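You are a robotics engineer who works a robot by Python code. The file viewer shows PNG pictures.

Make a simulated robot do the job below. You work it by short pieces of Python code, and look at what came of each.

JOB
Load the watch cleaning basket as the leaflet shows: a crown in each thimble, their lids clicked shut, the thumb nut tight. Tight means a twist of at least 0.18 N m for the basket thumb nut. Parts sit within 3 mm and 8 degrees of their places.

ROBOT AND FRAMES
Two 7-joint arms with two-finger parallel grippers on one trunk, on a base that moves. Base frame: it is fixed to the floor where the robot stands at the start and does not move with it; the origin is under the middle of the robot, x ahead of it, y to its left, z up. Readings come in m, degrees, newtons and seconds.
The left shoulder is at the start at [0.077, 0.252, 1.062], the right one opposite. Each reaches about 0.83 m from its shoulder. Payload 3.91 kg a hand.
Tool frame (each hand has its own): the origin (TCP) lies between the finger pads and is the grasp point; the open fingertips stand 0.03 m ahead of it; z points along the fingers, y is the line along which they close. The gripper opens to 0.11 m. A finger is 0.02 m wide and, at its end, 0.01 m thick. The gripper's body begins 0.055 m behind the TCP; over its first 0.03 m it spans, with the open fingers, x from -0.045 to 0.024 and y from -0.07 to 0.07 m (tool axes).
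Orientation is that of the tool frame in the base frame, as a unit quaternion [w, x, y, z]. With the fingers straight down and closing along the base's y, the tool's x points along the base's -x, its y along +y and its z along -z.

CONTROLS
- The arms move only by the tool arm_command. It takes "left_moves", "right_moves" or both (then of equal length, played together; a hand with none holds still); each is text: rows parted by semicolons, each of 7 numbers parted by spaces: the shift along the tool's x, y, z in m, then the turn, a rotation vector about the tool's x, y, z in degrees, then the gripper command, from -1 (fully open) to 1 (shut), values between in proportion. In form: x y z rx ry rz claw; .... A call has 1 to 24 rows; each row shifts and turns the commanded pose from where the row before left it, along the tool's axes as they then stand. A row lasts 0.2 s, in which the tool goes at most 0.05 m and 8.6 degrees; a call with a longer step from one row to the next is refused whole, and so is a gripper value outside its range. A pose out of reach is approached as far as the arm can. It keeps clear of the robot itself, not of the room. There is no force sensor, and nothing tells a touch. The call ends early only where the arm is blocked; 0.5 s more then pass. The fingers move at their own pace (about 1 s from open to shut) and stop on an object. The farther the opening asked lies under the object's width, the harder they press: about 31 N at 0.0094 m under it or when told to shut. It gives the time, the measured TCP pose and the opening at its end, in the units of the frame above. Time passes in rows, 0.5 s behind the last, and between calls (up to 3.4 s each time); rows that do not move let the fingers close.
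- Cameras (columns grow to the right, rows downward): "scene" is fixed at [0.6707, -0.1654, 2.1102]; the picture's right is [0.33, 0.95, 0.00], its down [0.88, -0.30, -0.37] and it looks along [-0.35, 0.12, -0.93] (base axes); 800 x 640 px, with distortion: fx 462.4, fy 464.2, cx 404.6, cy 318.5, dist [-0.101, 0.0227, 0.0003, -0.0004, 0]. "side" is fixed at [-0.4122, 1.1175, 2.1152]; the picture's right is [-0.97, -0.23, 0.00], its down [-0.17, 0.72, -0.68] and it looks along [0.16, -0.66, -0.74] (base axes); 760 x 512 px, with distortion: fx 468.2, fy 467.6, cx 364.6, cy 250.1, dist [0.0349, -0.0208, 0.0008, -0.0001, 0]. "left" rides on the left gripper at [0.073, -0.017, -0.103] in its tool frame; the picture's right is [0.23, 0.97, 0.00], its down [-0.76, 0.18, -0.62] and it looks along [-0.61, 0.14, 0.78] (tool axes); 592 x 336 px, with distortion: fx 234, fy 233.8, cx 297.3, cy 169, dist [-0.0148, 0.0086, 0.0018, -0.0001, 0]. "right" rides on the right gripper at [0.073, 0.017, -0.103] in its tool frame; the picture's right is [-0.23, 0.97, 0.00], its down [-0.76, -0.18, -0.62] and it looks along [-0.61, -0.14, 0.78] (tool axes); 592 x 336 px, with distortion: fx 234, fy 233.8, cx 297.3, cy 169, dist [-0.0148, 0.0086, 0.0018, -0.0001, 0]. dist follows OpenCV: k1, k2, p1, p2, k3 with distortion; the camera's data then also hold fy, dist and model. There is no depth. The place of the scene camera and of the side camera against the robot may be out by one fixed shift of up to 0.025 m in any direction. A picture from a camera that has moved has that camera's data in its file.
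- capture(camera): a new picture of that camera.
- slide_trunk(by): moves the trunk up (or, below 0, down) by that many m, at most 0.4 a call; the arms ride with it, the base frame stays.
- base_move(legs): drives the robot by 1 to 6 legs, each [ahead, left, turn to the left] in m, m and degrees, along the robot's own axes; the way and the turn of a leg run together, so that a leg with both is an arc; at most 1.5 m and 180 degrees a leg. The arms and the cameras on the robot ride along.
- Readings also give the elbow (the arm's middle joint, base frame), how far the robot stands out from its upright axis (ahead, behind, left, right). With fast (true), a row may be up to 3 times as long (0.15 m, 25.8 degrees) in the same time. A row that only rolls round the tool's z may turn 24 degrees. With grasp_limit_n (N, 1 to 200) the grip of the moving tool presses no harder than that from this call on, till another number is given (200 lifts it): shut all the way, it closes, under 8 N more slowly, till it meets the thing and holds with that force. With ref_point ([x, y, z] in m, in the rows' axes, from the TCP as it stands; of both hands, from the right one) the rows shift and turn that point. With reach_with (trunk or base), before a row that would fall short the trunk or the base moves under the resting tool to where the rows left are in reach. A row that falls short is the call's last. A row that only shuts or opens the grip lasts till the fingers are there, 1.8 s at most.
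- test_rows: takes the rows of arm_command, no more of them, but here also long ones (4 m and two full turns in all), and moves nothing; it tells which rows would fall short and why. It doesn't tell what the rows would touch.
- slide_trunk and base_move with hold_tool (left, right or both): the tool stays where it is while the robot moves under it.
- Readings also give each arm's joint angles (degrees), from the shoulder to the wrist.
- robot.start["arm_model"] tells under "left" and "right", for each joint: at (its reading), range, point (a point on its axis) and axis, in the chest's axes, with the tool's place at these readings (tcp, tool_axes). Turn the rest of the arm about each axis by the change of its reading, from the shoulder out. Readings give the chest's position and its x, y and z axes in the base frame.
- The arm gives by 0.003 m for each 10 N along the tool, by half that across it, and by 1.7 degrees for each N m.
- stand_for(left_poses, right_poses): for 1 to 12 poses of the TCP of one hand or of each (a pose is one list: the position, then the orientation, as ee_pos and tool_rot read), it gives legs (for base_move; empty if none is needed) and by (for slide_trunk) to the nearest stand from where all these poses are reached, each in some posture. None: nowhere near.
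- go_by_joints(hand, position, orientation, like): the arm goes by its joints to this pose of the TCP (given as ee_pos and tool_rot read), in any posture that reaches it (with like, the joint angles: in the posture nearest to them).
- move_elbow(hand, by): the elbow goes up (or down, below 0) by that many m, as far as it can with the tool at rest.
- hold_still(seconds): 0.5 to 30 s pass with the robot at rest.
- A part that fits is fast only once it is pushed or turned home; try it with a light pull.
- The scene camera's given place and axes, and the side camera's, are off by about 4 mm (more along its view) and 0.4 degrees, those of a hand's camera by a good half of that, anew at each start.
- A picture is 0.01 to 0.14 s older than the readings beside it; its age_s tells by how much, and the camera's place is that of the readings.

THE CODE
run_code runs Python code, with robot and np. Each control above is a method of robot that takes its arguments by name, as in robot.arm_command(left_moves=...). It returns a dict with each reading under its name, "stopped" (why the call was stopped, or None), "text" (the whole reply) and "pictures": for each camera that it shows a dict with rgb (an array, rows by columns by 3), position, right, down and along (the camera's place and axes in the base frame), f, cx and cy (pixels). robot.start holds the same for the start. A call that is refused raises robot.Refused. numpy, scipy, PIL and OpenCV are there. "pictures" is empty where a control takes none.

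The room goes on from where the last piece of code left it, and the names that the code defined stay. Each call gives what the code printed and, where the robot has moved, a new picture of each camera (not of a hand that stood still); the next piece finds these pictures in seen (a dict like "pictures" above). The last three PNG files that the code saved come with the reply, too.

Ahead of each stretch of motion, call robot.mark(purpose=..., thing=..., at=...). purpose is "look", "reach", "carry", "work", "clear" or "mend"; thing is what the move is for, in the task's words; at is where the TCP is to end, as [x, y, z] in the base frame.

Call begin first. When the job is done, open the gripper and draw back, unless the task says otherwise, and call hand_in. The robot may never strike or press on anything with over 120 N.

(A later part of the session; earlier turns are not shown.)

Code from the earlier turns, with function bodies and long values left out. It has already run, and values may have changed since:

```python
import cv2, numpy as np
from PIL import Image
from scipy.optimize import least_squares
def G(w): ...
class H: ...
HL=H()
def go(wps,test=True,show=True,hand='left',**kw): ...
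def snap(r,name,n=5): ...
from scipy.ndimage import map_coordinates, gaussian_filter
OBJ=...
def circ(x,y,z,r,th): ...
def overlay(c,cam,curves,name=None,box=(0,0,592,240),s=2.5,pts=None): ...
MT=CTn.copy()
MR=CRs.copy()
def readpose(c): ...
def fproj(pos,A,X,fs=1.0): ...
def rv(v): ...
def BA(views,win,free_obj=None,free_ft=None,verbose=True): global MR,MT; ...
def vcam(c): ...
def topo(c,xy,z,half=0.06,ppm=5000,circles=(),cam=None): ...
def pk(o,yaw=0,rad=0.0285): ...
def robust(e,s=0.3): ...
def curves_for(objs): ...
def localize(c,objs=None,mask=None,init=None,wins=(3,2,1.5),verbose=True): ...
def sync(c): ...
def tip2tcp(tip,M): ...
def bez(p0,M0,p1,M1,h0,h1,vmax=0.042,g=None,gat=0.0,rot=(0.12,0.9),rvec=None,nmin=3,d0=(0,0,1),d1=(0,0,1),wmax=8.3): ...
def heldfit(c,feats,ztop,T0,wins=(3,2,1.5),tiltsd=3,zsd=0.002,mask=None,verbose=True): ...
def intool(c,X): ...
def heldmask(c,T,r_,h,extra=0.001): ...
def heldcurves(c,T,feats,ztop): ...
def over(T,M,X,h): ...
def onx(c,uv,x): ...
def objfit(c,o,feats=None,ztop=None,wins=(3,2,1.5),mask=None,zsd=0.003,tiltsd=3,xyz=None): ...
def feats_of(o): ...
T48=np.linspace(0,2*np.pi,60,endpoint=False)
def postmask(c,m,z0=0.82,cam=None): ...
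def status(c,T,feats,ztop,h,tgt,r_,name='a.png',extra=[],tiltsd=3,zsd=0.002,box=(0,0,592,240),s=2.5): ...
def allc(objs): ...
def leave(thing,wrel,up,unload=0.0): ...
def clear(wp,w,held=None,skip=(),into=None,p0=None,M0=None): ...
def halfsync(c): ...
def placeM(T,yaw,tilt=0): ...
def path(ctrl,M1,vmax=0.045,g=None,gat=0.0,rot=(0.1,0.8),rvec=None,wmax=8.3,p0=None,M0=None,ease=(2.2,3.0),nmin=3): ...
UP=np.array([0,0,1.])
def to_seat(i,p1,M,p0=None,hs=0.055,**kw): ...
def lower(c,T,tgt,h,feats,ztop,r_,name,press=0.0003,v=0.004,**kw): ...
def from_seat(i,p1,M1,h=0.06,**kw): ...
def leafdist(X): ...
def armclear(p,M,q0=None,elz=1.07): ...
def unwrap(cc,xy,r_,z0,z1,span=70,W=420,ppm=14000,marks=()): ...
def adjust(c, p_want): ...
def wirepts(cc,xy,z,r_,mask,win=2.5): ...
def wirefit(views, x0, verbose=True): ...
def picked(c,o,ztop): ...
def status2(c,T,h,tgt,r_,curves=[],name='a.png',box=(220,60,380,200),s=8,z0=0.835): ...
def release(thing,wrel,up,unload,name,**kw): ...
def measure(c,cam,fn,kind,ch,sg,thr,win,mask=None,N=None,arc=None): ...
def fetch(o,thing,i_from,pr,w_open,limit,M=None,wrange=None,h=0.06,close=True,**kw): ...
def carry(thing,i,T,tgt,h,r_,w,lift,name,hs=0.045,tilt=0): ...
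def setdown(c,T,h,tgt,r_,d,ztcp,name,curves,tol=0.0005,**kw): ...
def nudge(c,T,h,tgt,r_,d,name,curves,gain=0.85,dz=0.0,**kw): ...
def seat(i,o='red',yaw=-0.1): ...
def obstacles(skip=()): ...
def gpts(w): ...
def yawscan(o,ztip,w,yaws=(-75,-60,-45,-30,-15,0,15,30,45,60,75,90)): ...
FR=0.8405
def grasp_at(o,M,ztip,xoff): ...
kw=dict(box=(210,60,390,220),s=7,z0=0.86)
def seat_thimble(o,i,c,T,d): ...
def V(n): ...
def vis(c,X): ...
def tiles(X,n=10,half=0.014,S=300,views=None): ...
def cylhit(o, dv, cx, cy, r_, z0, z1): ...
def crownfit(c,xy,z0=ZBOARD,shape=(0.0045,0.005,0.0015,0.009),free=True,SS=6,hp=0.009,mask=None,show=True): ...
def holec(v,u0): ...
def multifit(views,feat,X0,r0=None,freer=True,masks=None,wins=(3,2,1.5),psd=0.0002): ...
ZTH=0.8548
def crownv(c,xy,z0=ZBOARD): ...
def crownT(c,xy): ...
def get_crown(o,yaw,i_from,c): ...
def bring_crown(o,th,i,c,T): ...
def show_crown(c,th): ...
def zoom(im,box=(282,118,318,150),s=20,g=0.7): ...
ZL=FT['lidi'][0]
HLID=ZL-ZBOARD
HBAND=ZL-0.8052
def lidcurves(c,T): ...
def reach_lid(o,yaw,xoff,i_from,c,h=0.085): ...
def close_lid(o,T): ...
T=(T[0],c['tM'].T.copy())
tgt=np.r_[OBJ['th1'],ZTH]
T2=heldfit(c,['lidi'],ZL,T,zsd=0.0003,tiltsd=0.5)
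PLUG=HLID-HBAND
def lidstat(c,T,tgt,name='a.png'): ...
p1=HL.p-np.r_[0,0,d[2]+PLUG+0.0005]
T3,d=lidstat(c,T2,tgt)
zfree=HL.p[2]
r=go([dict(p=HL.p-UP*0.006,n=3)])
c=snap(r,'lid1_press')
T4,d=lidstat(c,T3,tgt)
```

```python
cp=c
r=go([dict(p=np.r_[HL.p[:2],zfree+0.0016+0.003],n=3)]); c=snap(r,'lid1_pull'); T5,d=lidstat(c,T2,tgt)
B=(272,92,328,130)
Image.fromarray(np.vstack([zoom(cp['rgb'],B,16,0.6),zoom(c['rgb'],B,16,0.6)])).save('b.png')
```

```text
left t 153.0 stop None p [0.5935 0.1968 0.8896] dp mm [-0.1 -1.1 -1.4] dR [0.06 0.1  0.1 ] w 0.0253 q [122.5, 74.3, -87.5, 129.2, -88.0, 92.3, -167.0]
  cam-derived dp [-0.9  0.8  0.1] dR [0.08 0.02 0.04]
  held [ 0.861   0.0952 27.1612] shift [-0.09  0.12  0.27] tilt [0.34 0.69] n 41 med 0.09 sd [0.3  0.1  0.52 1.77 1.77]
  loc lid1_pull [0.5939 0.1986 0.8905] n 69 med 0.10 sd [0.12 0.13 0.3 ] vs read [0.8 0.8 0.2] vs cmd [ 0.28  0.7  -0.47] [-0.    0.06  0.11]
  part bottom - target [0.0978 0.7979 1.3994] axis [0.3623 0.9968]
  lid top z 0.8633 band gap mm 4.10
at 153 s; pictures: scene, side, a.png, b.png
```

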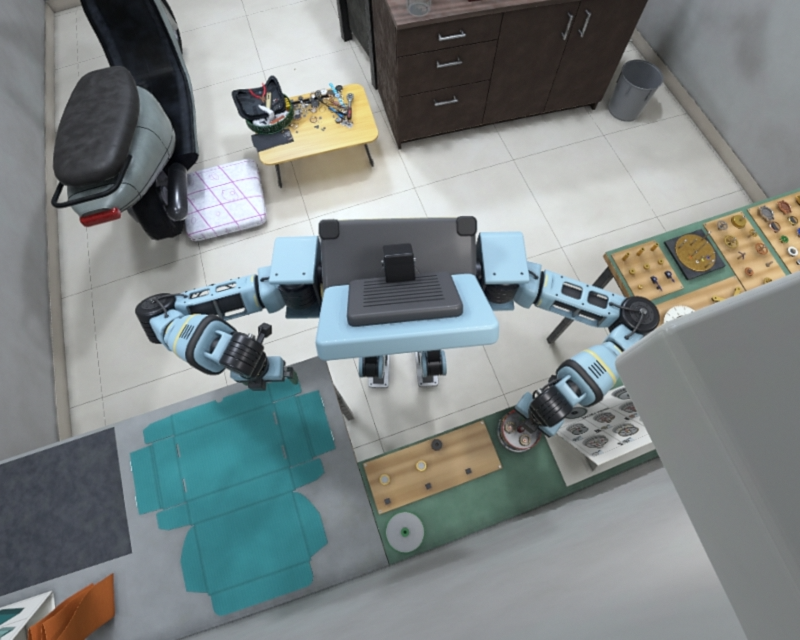

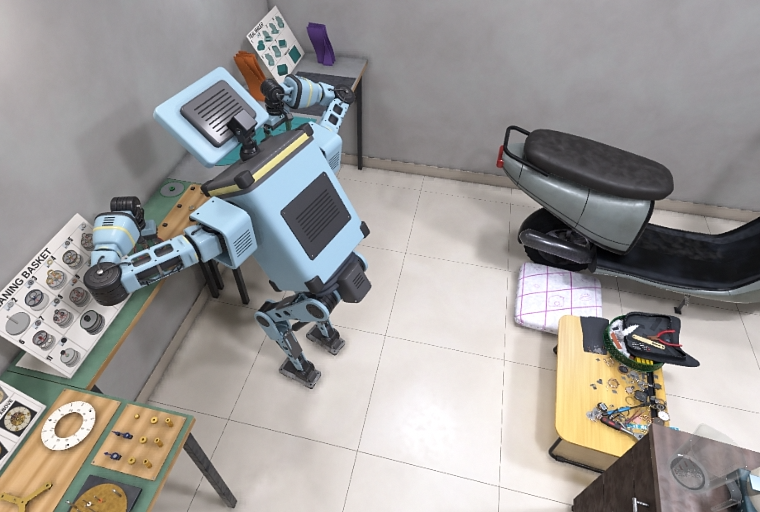

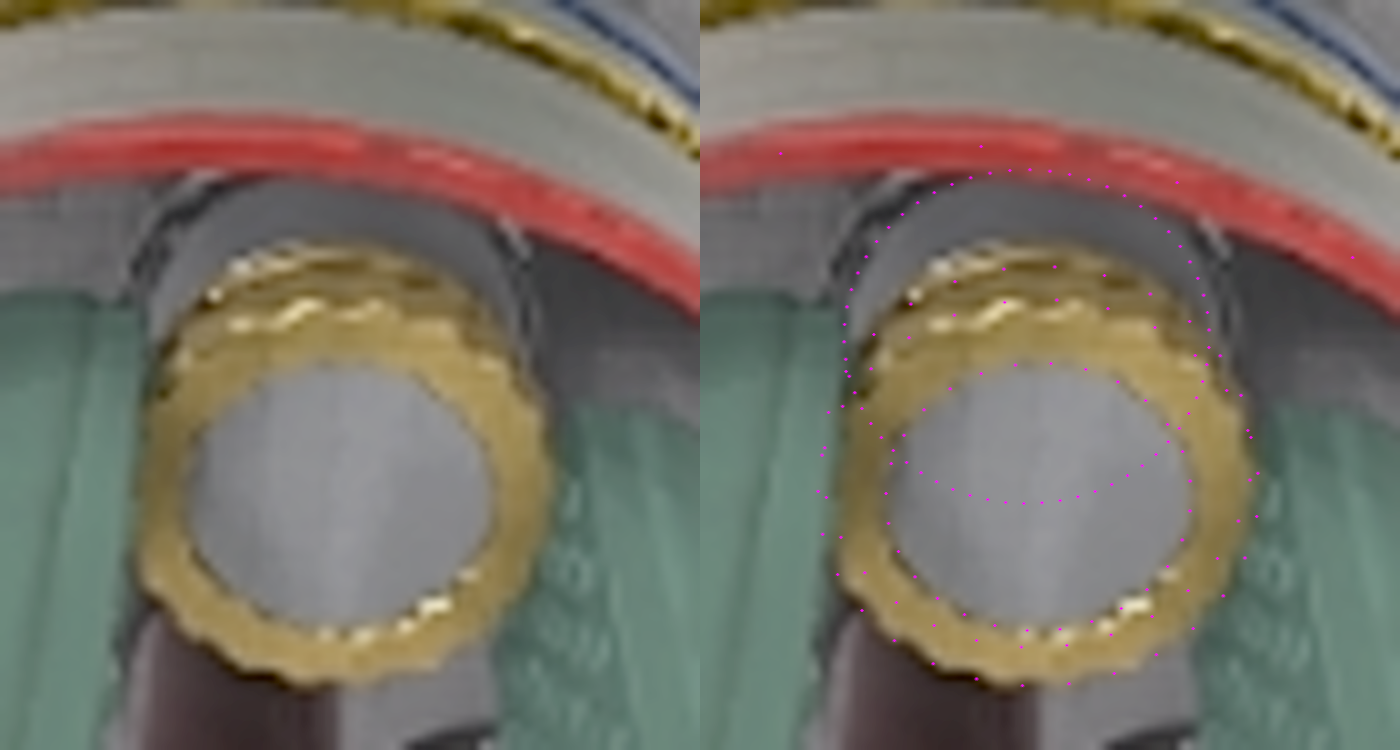

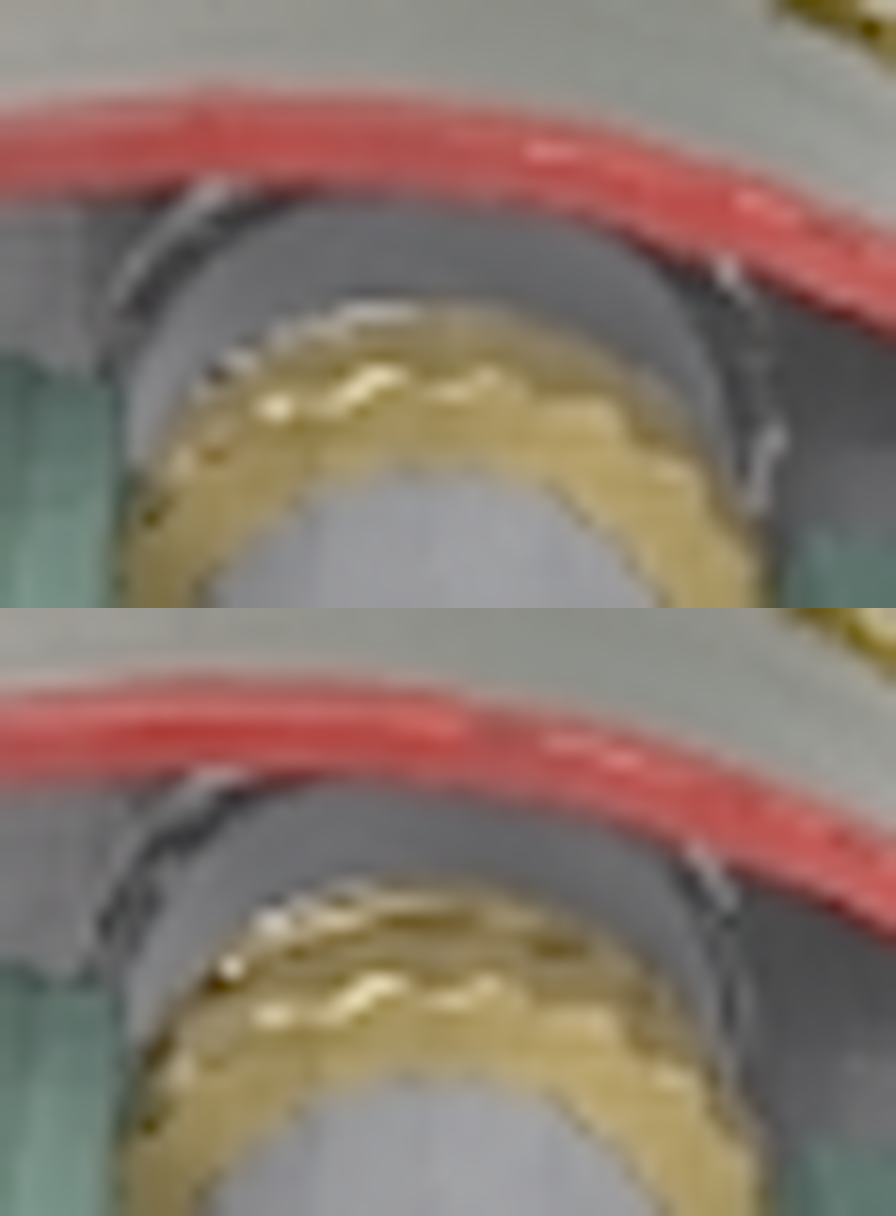

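```python
def shift(a_,b_,mask):
    A_=cv2.GaussianBlur(a_.astype(np.float32),(0,0),0.8);B_=cv2.GaussianBlur(b_.astype(np.float32),(0,0),0.8)
    f=lambda I:(I[...,0]+I[...,1])/2-I[...,2]
    A_,B_=f(A_),f(B_); y,x=np.nonzero(mask)
    s=least_squares(lambda p:map_coordinates(B_,[y+p[1],x+p[0]],order=3)*p[2]+p[3]-A_[y,x],[0,0,1,0.]); return s.x[:2].round(3)
y_,x_=np.mgrid[:336,:592]; mk=(((x_-299)/16.5)**2+((y_-134.5)/15.)**2<1)
for n in ['lid1_shut','lid1_down','lid1_press','lid1_pull']: print(n,shift(V('lid1_over')['rgb'],V(n)['rgb'],mk),V(n)['tp'])
print('px per mm of tool z',fproj(MT,MR,np.array([[0.0007,0,0.0264]]))-fproj(MT,MR,np.array([[0.0007,0,0.0274]])))
B=(268,100,332,156)
Image.fromarray(np.hstack([zoom(V('lid1_over')['rgb'],B,12,0.7),zoom(V('lid1_press')['rgb'],B,12,0.7)])).save('a.png')
```

```text
lid1_shut [0.05  0.017] [0.6049 0.0037 0.8375]
lid1_down [ 0.004 -0.012] [0.5937 0.1978 0.8878]
lid1_press [-0.004 -0.004] [0.5935 0.1979 0.8877]
lid1_pull [ 0.007 -0.008] [0.5939 0.1986 0.8905]
px per mm of tool z [[0.0071 0.8167]]
at 153 s; pictures: a.png
```

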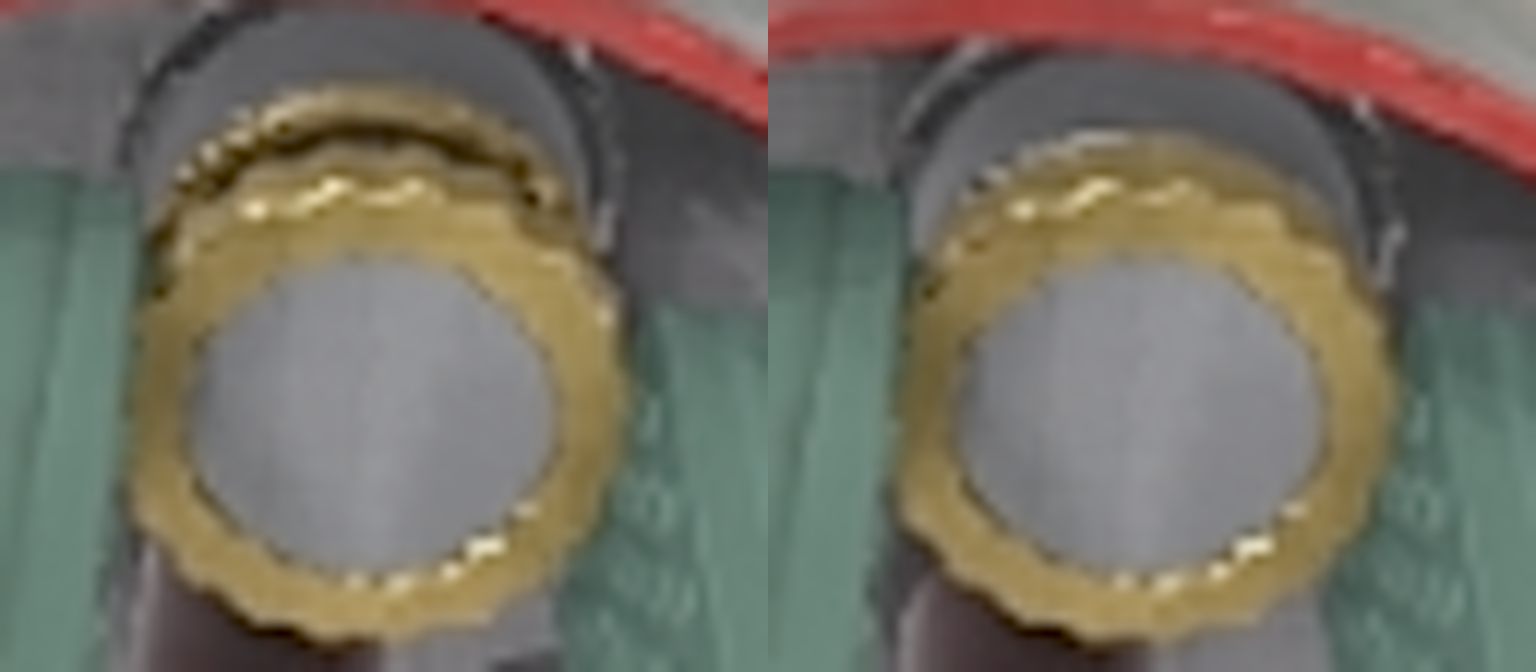

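```python
robot.mark(purpose='mend',thing='thimble lid',at=list(HL.p-UP*0.003))
r=go([dict(p=np.r_[HL.p[0],HL.p[1]-0.00035,zfree+0.001],n=2)]); c=snap(r,'lid1_down2'); T5,d=lidstat(c,T2,tgt)
if d[2]<-0.0006 and np.hypot(*d[:2])<0.0007:
    r=go([dict(g=G(0.033)),dict(p=HL.p+UP*0.0018)]); c=snap(r,'lid1_free'); localize(c,mask=postmask(c,heldmask(c,T2,0.0137,HLID),0.86))
    for zs in (0.003,0.0005):
        Tf=heldfit(c,['lidi'],ZL,intool(c,[*OBJ['th1'],0.8598]),zsd=zs,tiltsd=1); print(c['tp']+c['tM']@Tf[0])
    Image.fromarray(np.hstack([zoom(V('lid1_press')['rgb'],B,12,0.7),zoom(c['rgb'],B,12,0.7)])).save('b.png')
```

```text
left t 153.7 stop None p [0.5937 0.1963 0.8868] dp mm [ 0.1 -1.3 -0.6] dR [ 0.06  0.1  -0.  ] w 0.0253 q [122.1, 74.2, -87.5, 129.3, -88.4, 92.0, -166.8]
  cam-derived dp [-0.6 -0.5  0.2] dR [0.18 0.01 0.14]
  held [ 0.8698  0.0883 27.1817] shift [-0.1   0.12  0.25] tilt [0.46 0.68] n 41 med 0.10 sd [0.3  0.11 0.52 1.77 1.78]
  loc lid1_down2 [0.5938 0.1979 0.8878] n 72 med 0.18 sd [0.13 0.13 0.29] vs read [0.4 1.  0.7] vs cmd [0.13 0.29 0.42] [0.04 0.05 0.12]
  part bottom - target [-0.0681  0.0651 -1.3288] axis [0.4738 0.9441]
  lid top z 0.8606 band gap mm 1.37
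left t 154.6 stop None p [0.5931 0.1973 0.8892] dp mm [-0.5 -0.3  0. ] dR [ 0.06  0.1  -0.  ] w 0.0332 q [122.2, 74.3, -87.4, 129.3, -88.3, 92.2, -167.0]
  cam-derived dp [-1.4 -1.2 -0.6] dR [0.07 0.04 0.04]
  loc lid1_free [0.5938 0.1987 0.8888] n 73 med 0.11 sd [0.14 0.14 0.29] vs read [ 1.2  1.8 -0. ] vs cmd [ 0.19  1.13 -0.34] [0.   0.06 0.1 ]
  held [ 1.1111 -0.0449 26.7012] shift [-0.19  1.15  2.32] tilt [ 0.31 -0.04] n 43 med 0.10 sd [0.47 0.14 0.85 1.46 1.47]
[0.5932 0.1996 0.8621]
  held [ 0.0717  0.2052 28.5822] shift [0.55 0.37 0.44] tilt [-0.34  0.6 ] n 42 med 0.18 sd [0.27 0.12 0.45 1.44 1.42]
[0.5939 0.1989 0.8602]
at 155 s; pictures: scene, left, side, a.png, b.png
```

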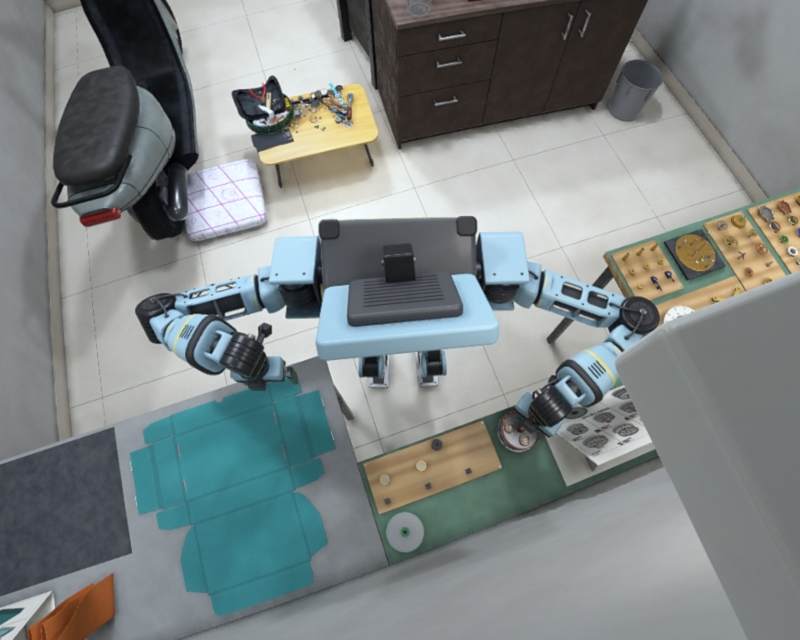

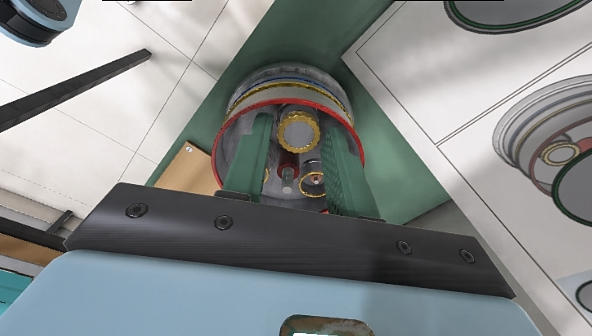

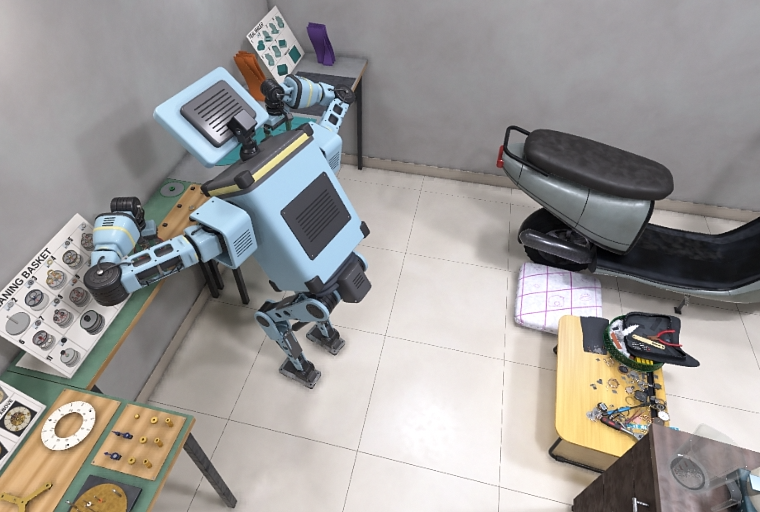

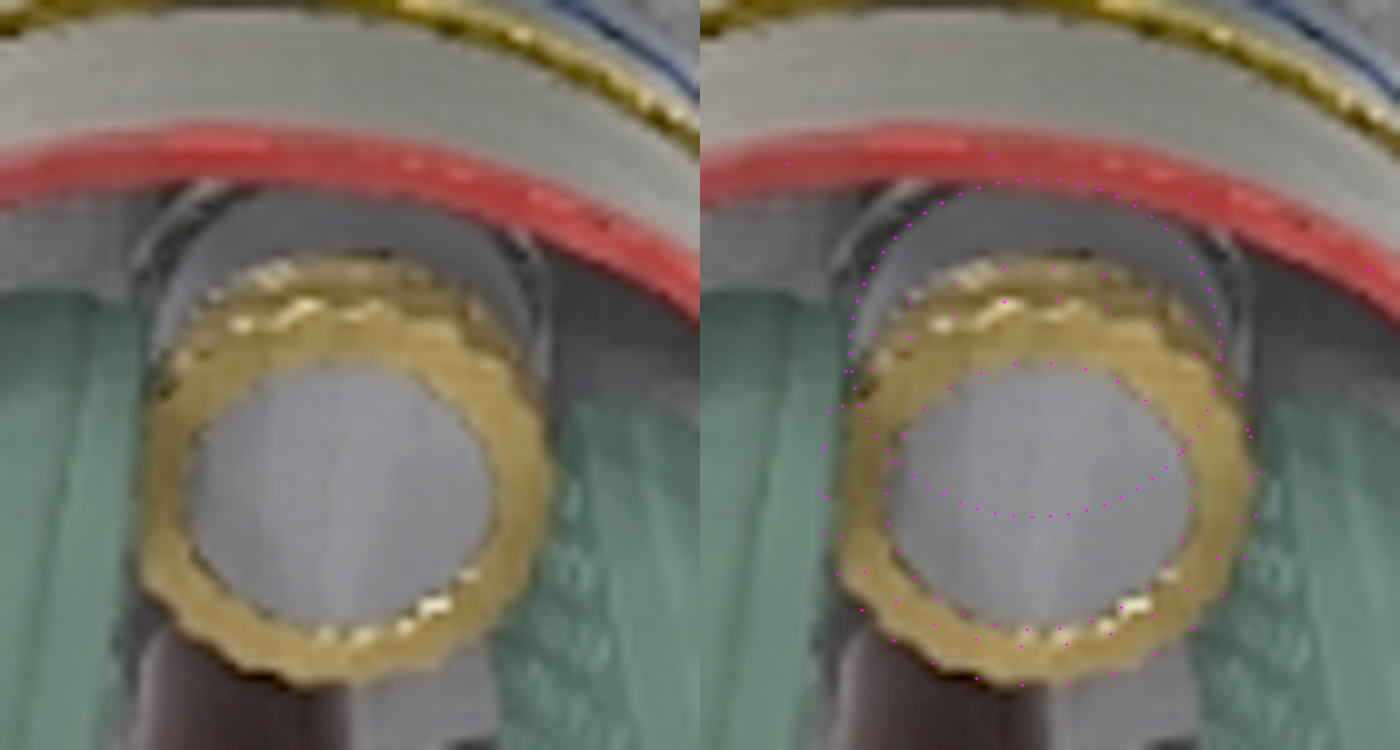

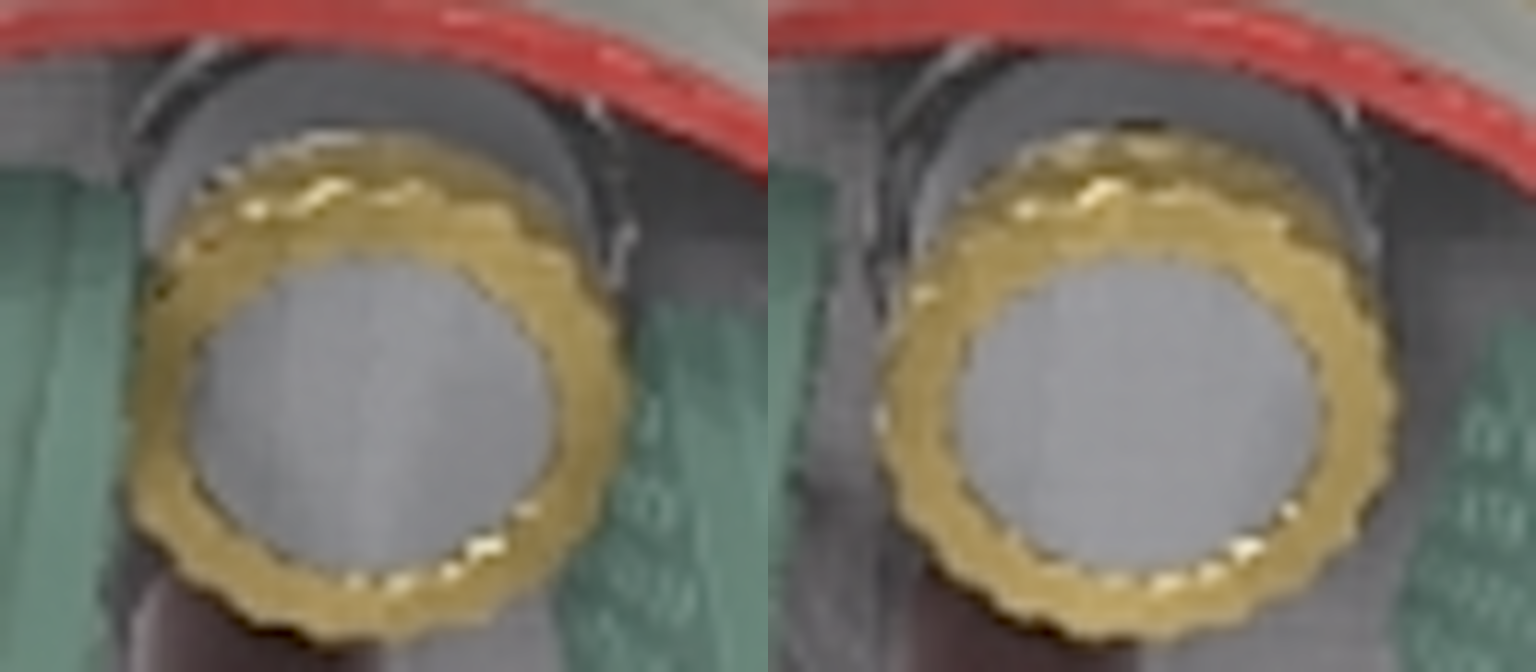

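```python
r=go([dict(p=HL.p+UP*0.0005,g=G(0.029)),dict(g=1)],grasp_limit_n=26); c=snap(r,'lid1_regrip'); T6,d=lidstat(c,(T2[0]+[0,0,0.0015],T2[1]),tgt)
print(shift(V('lid1_over')['rgb'],c['rgb'],mk))
```

```text
left t 155.8 stop None p [0.5928 0.1965 0.8879] dp mm [-0.8 -1.1 -1.8] dR [ 0.16  0.04 -0.  ] w 0.0255 q [122.2, 74.2, -87.3, 129.3, -88.2, 92.3, -166.8]
  cam-derived dp [-0.8 -1.2  0.1] dR [0.19 0.01 0.17]
  held [ 0.7088  0.1394 28.4756] shift [0.02 0.01 0.46] tilt [-0.32  0.95] n 41 med 0.11 sd [0.3  0.11 0.53 1.85 1.83]
  loc lid1_regrip [0.5936 0.1978 0.8893] n 73 med 0.11 sd [0.12 0.13 0.29] vs read [0.8 1.2 0.5] vs cmd [-0.07  0.22 -0.36] [0.1  0.02 0.13]
  part bottom - target [-0.0196 -0.1072 -1.1039] axis [-0.3436  1.1561]
  lid top z 0.8608 band gap mm 1.60
[-0.005 -0.769]
at 156 s; pictures: scene, left, side, a.png
```

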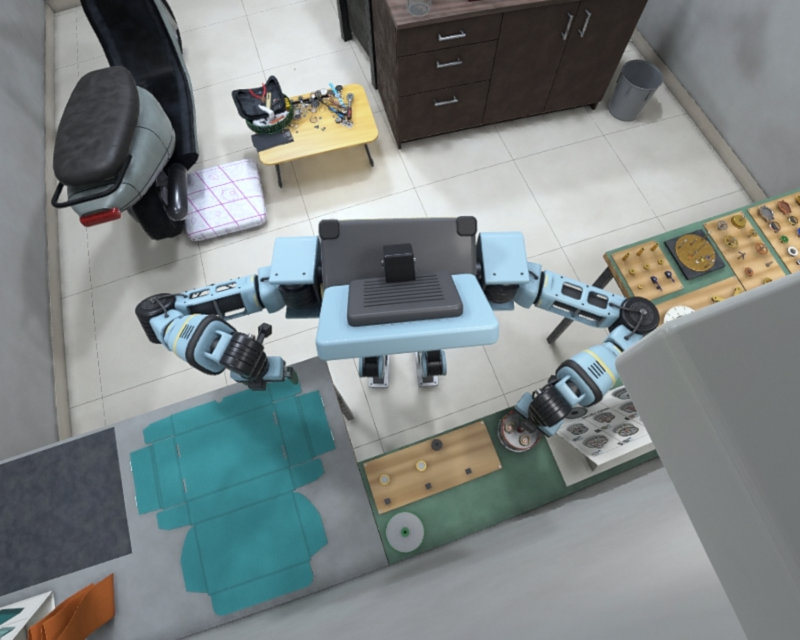

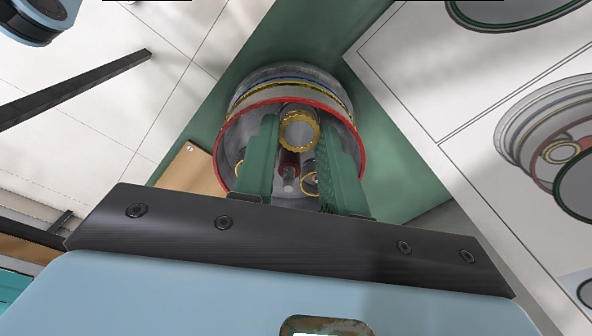

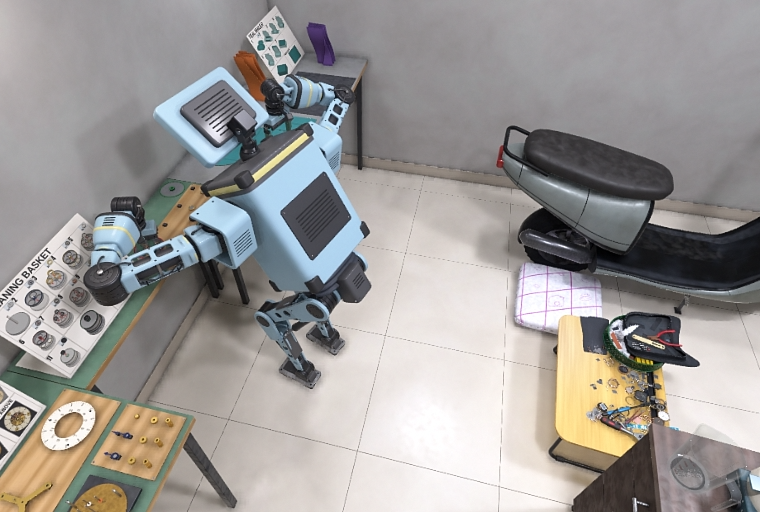

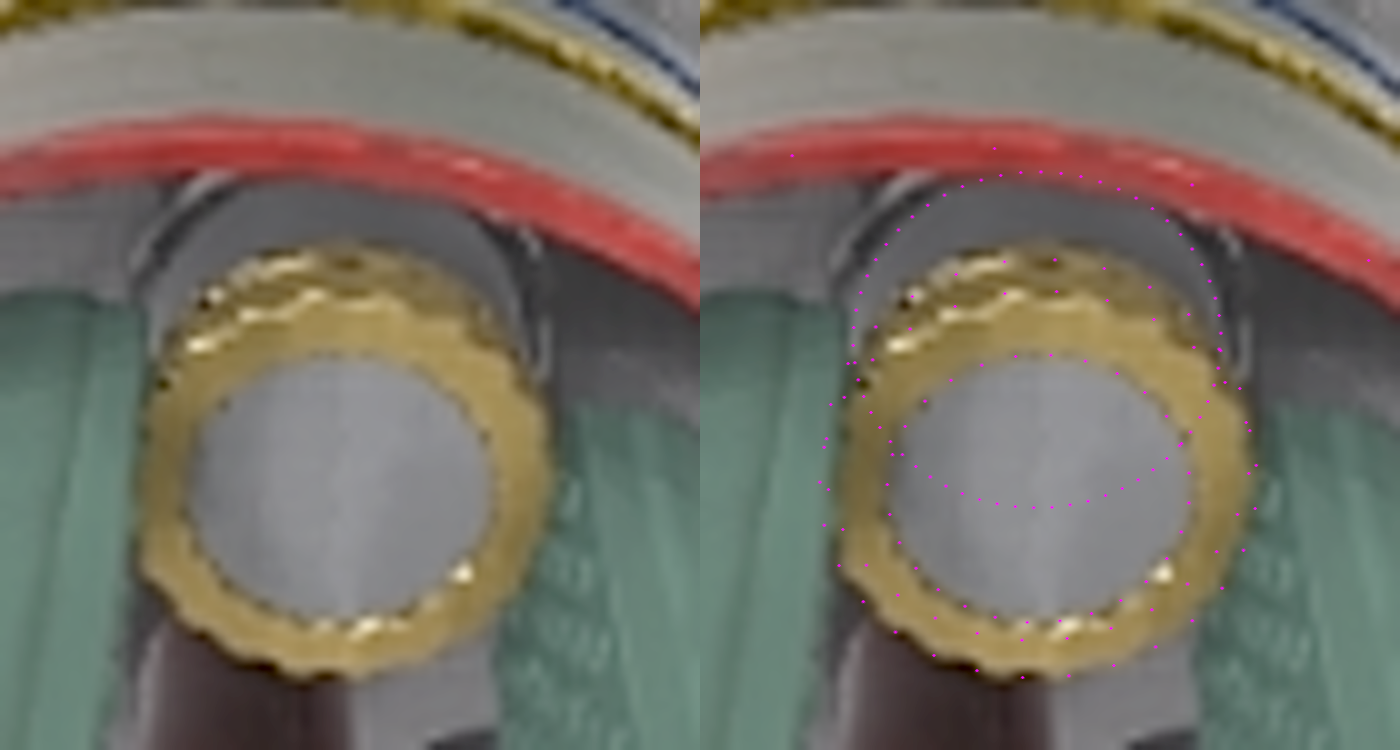

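```python
robot.mark(purpose='work',thing='thimble lid',at=list(HL.p-UP*0.001))
zfree=HL.p[2]; c0=c
r=go([dict(p=HL.p-UP*0.011,n=4)]); c=snap(r,'lid1_press2'); T7,d=lidstat(c,T6,tgt)
print(shift(c0['rgb'],c['rgb'],mk))
Image.fromarray(np.hstack([zoom(c0['rgb'],B,12,0.7),zoom(c['rgb'],B,12,0.7)])).save('b.png')
```

```text
left t 156.8 stop None p [0.5919 0.196  0.8872] dp mm [-1.7 -1.6  8.5] dR [ 0.14 -0.21 -0.  ] w 0.0255 q [121.7, 74.1, -87.3, 129.3, -88.8, 92.0, -166.8]
  cam-derived dp [-2.4 -0.8  9.9] dR [ 0.16 -0.18  0.12]
  held [ 0.8801  0.0998 28.2143] shift [-0.12  0.12  0.26] tilt [0.17 0.26] n 41 med 0.10 sd [0.3  0.1  0.52 1.82 1.82]
  loc lid1_press2 [0.5933 0.1978 0.8877] n 69 med 0.20 sd [0.13 0.13 0.3 ] vs read [ 1.5  1.2 -0.2] vs cmd [-0.33  0.17  9.07] [ 0.09 -0.21  0.14]
  part bottom - target [-0.2887 -0.0716 -2.4163] axis [-0.399   1.4343]
  lid top z 0.8595 band gap mm 0.28
[ 0.003 -0.029]
at 157 s; pictures: scene, side, a.png, b.png
```

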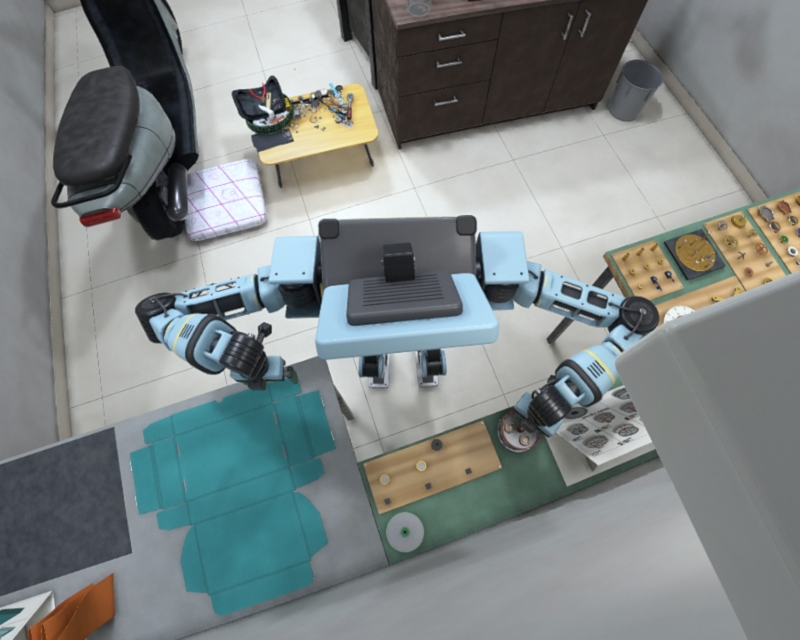

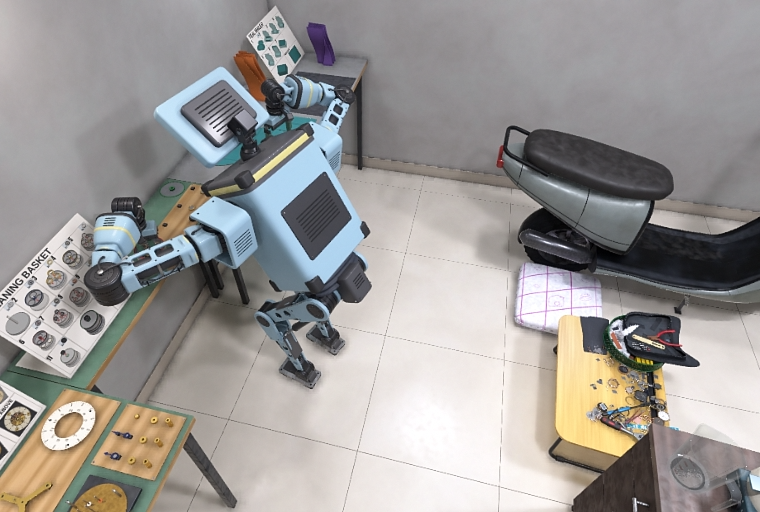

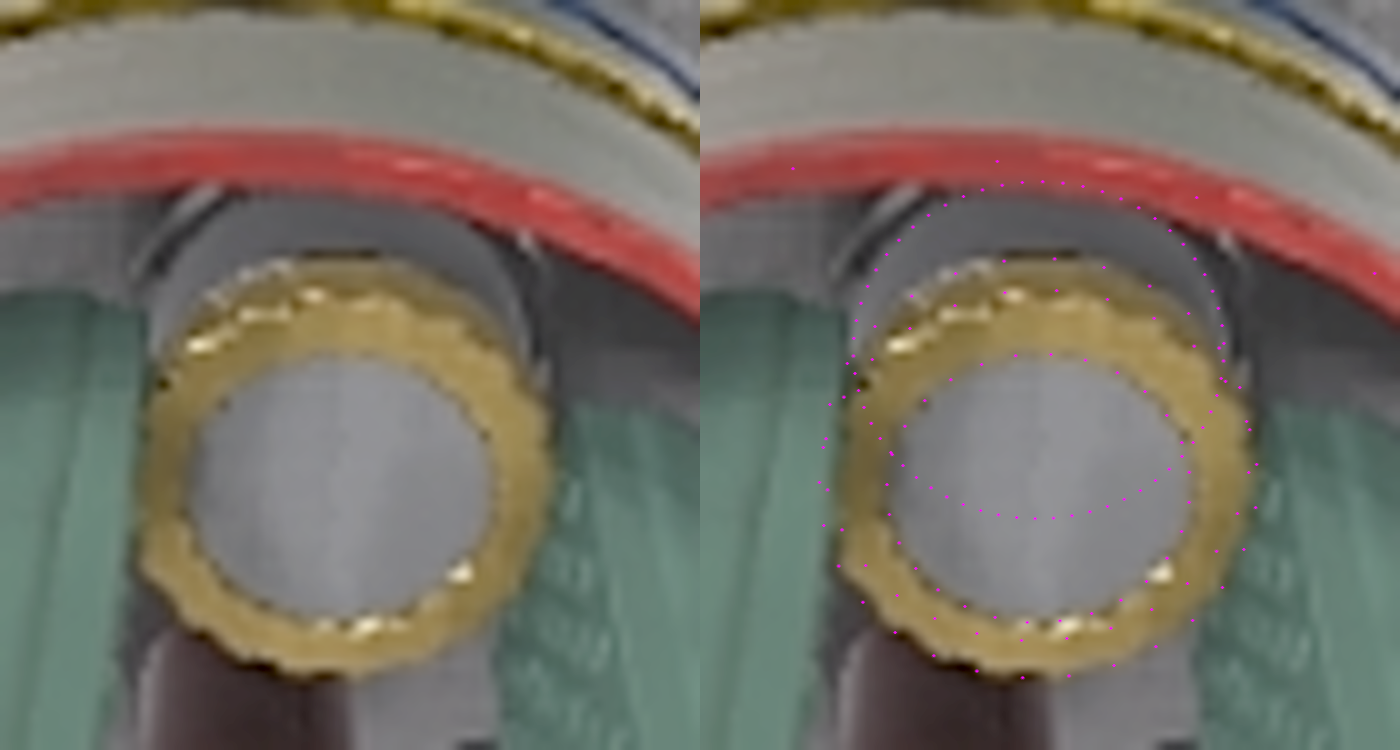

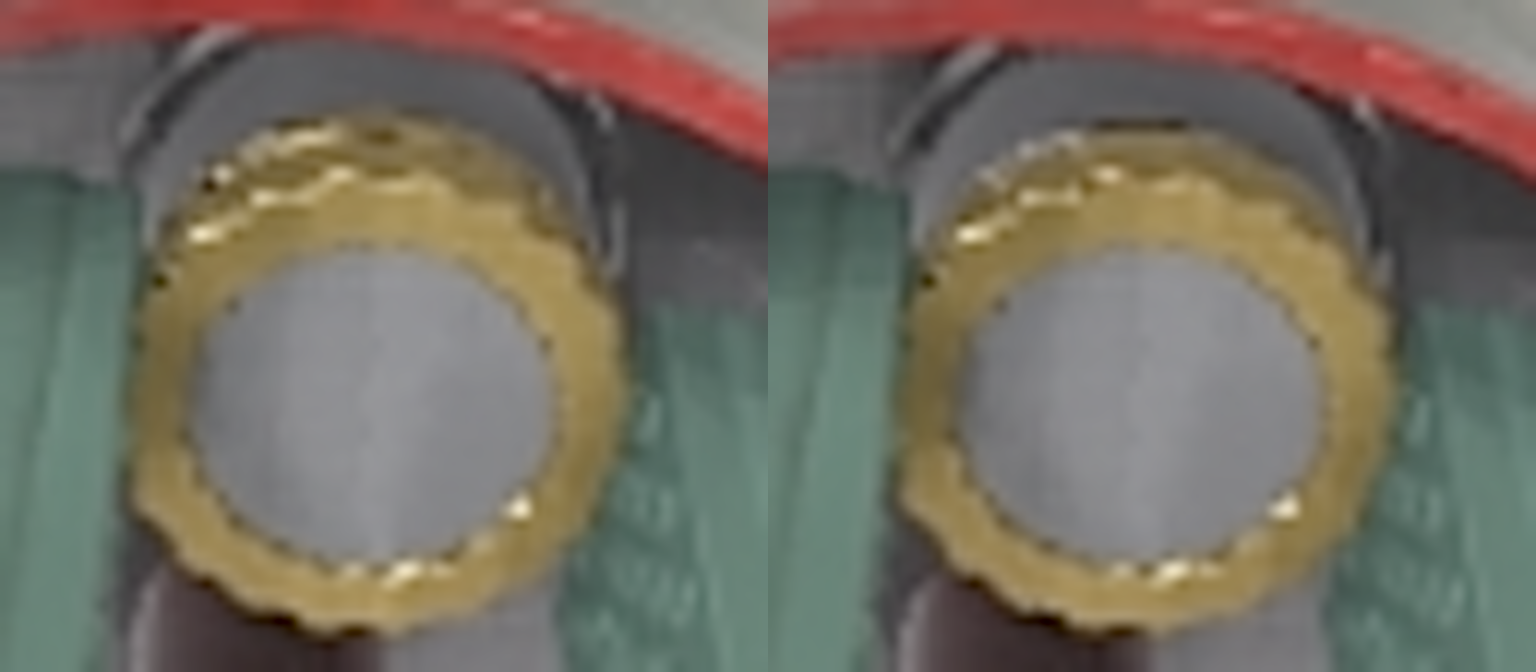

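```python
cp=c
r=go([dict(p=np.r_[HL.p[:2],zfree+0.0013],n=3)]); c=snap(r,'lid1_pull2'); T8,d=lidstat(c,T6,tgt)
B2=(272,92,328,130)
Image.fromarray(np.vstack([zoom(cp['rgb'],B2,16,0.6),zoom(c['rgb'],B2,16,0.6)])).save('b.png')
```

```text
left t 157.7 stop None p [0.5924 0.1968 0.8908] dp mm [-1.2 -0.8 -0.2] dR [0.16 0.04 0.1 ] w 0.0255 q [121.9, 74.1, -86.7, 129.3, -88.1, 92.6, -166.7]
  cam-derived dp [-1.1 -1.5 -0.1] dR [ 0.1  -0.    0.07]
  held [ 0.8614  0.0976 28.1543] shift [-0.11  0.1   0.32] tilt [0.14 0.32] n 42 med 0.10 sd [0.3  0.11 0.52 1.81 1.82]
  loc lid1_pull2 [0.5934 0.1977 0.8909] n 70 med 0.10 sd [0.12 0.12 0.29] vs read [1.  1.1 0.2] vs cmd [-0.2   0.13 -0.02] [0.06 0.02 0.15]
  part bottom - target [-0.288  -0.1567  0.8528] axis [-0.2021  1.5118]
  lid top z 0.8628 band gap mm 3.55
at 158 s; pictures: scene, left, side, a.png, b.png
```

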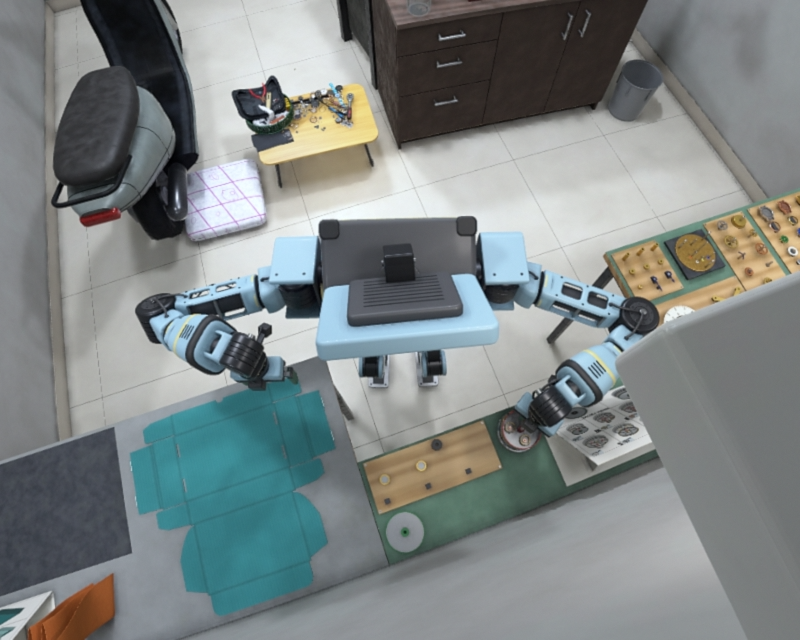

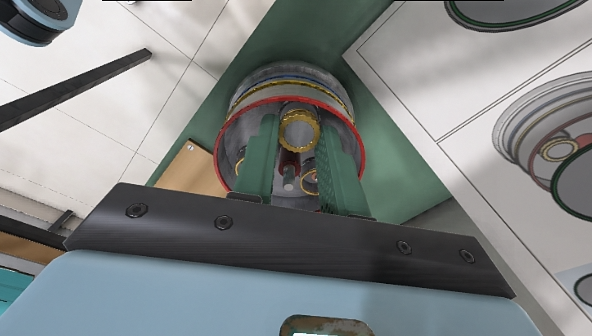

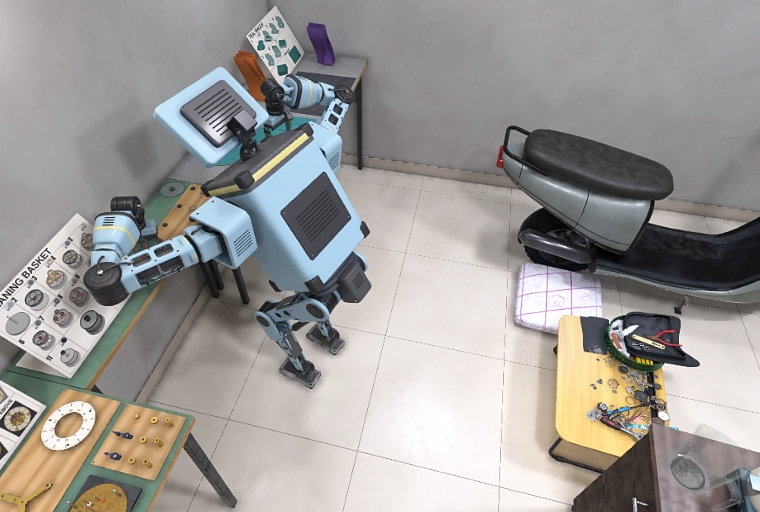

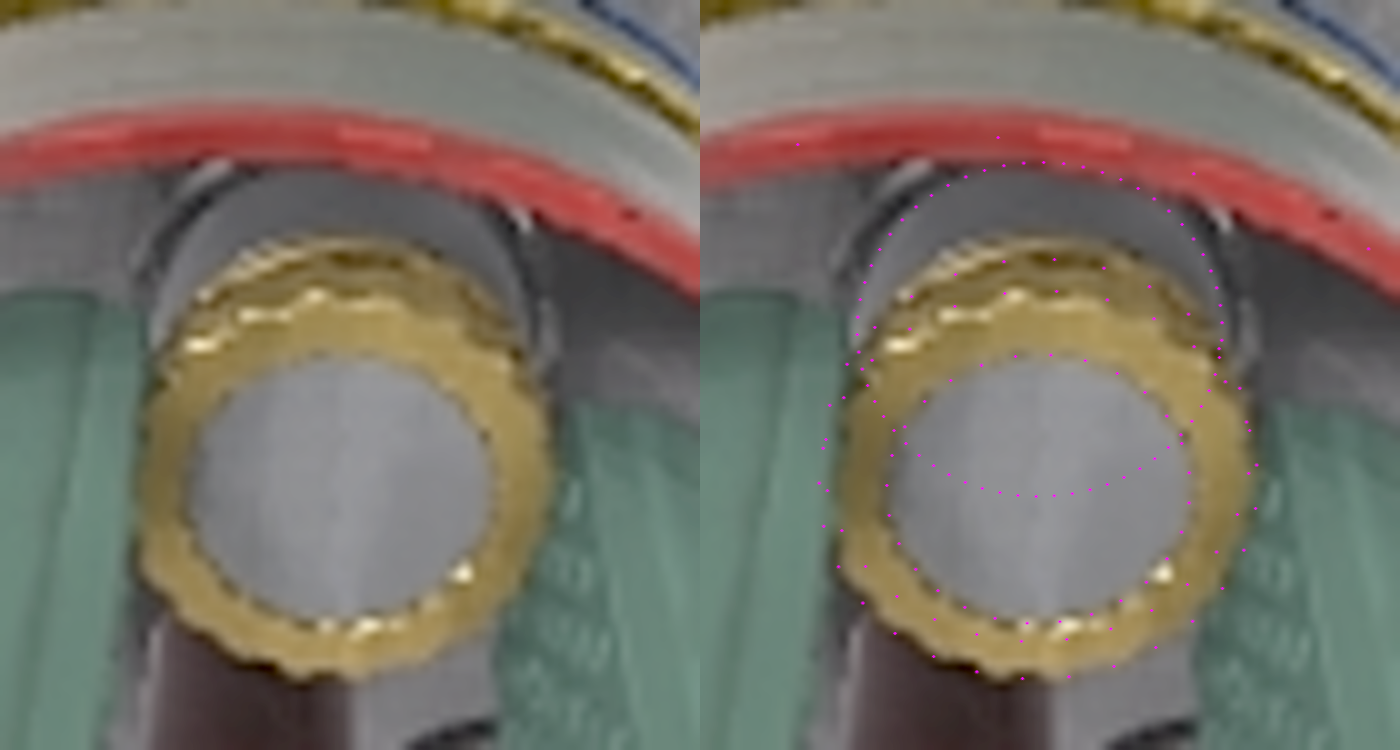

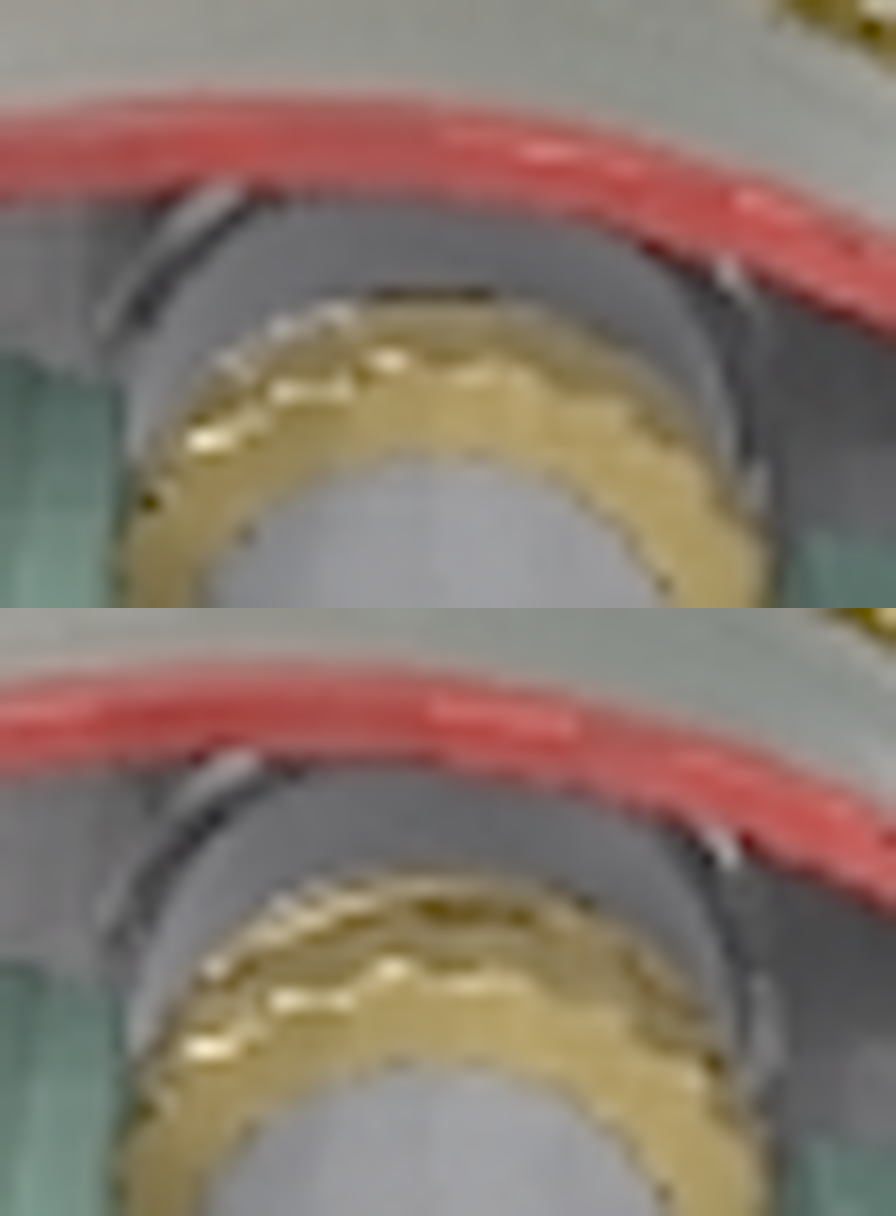

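```python
robot.mark(purpose='mend',thing='thimble lid',at=[HL.p[0],HL.p[1],0.8955])
p0=HL.p.copy()
r=go([dict(p=np.r_[p0[:2],zfree-0.001]),dict(g=G(0.032)),dict(p=np.r_[p0[:2],0.8965],n=2),dict(g=G(0.016))]); c=snap(r,'lid1_above')
localize(c,mask=postmask(c,heldmask(c,(np.array([0.0007,0,0.035]),T2[1]),0.0137,HLID),0.86))
Tl=intool(c,[*OBJ['th1'],0.8606]); print(Tl[0])
overlay(c,vcam(c),lidcurves(c,Tl),'a.png',box=(255,85,345,160),s=12)
```

```text
left t 159.7 stop None p [0.5928 0.1968 0.8964] dp mm [-0.8 -0.8 -0.1] dR [0.06 0.1  0.1 ] w 0.0161 q [122.3, 74.2, -85.9, 129.2, -87.3, 93.4, -166.8]
  cam-derived dp [-1.1  0.7  0.6] dR [ 0.08 -0.    0.21]
  loc lid1_above [0.5937 0.1987 0.8968] n 70 med 0.10 sd [0.13 0.13 0.31] vs read [1.  1.  0.1] vs cmd [0.08 1.07 0.26] [0.02 0.03 0.2 ]
[ 0.     -0.0003  0.0362]
at 160 s; pictures: scene, left, side, a.png
```

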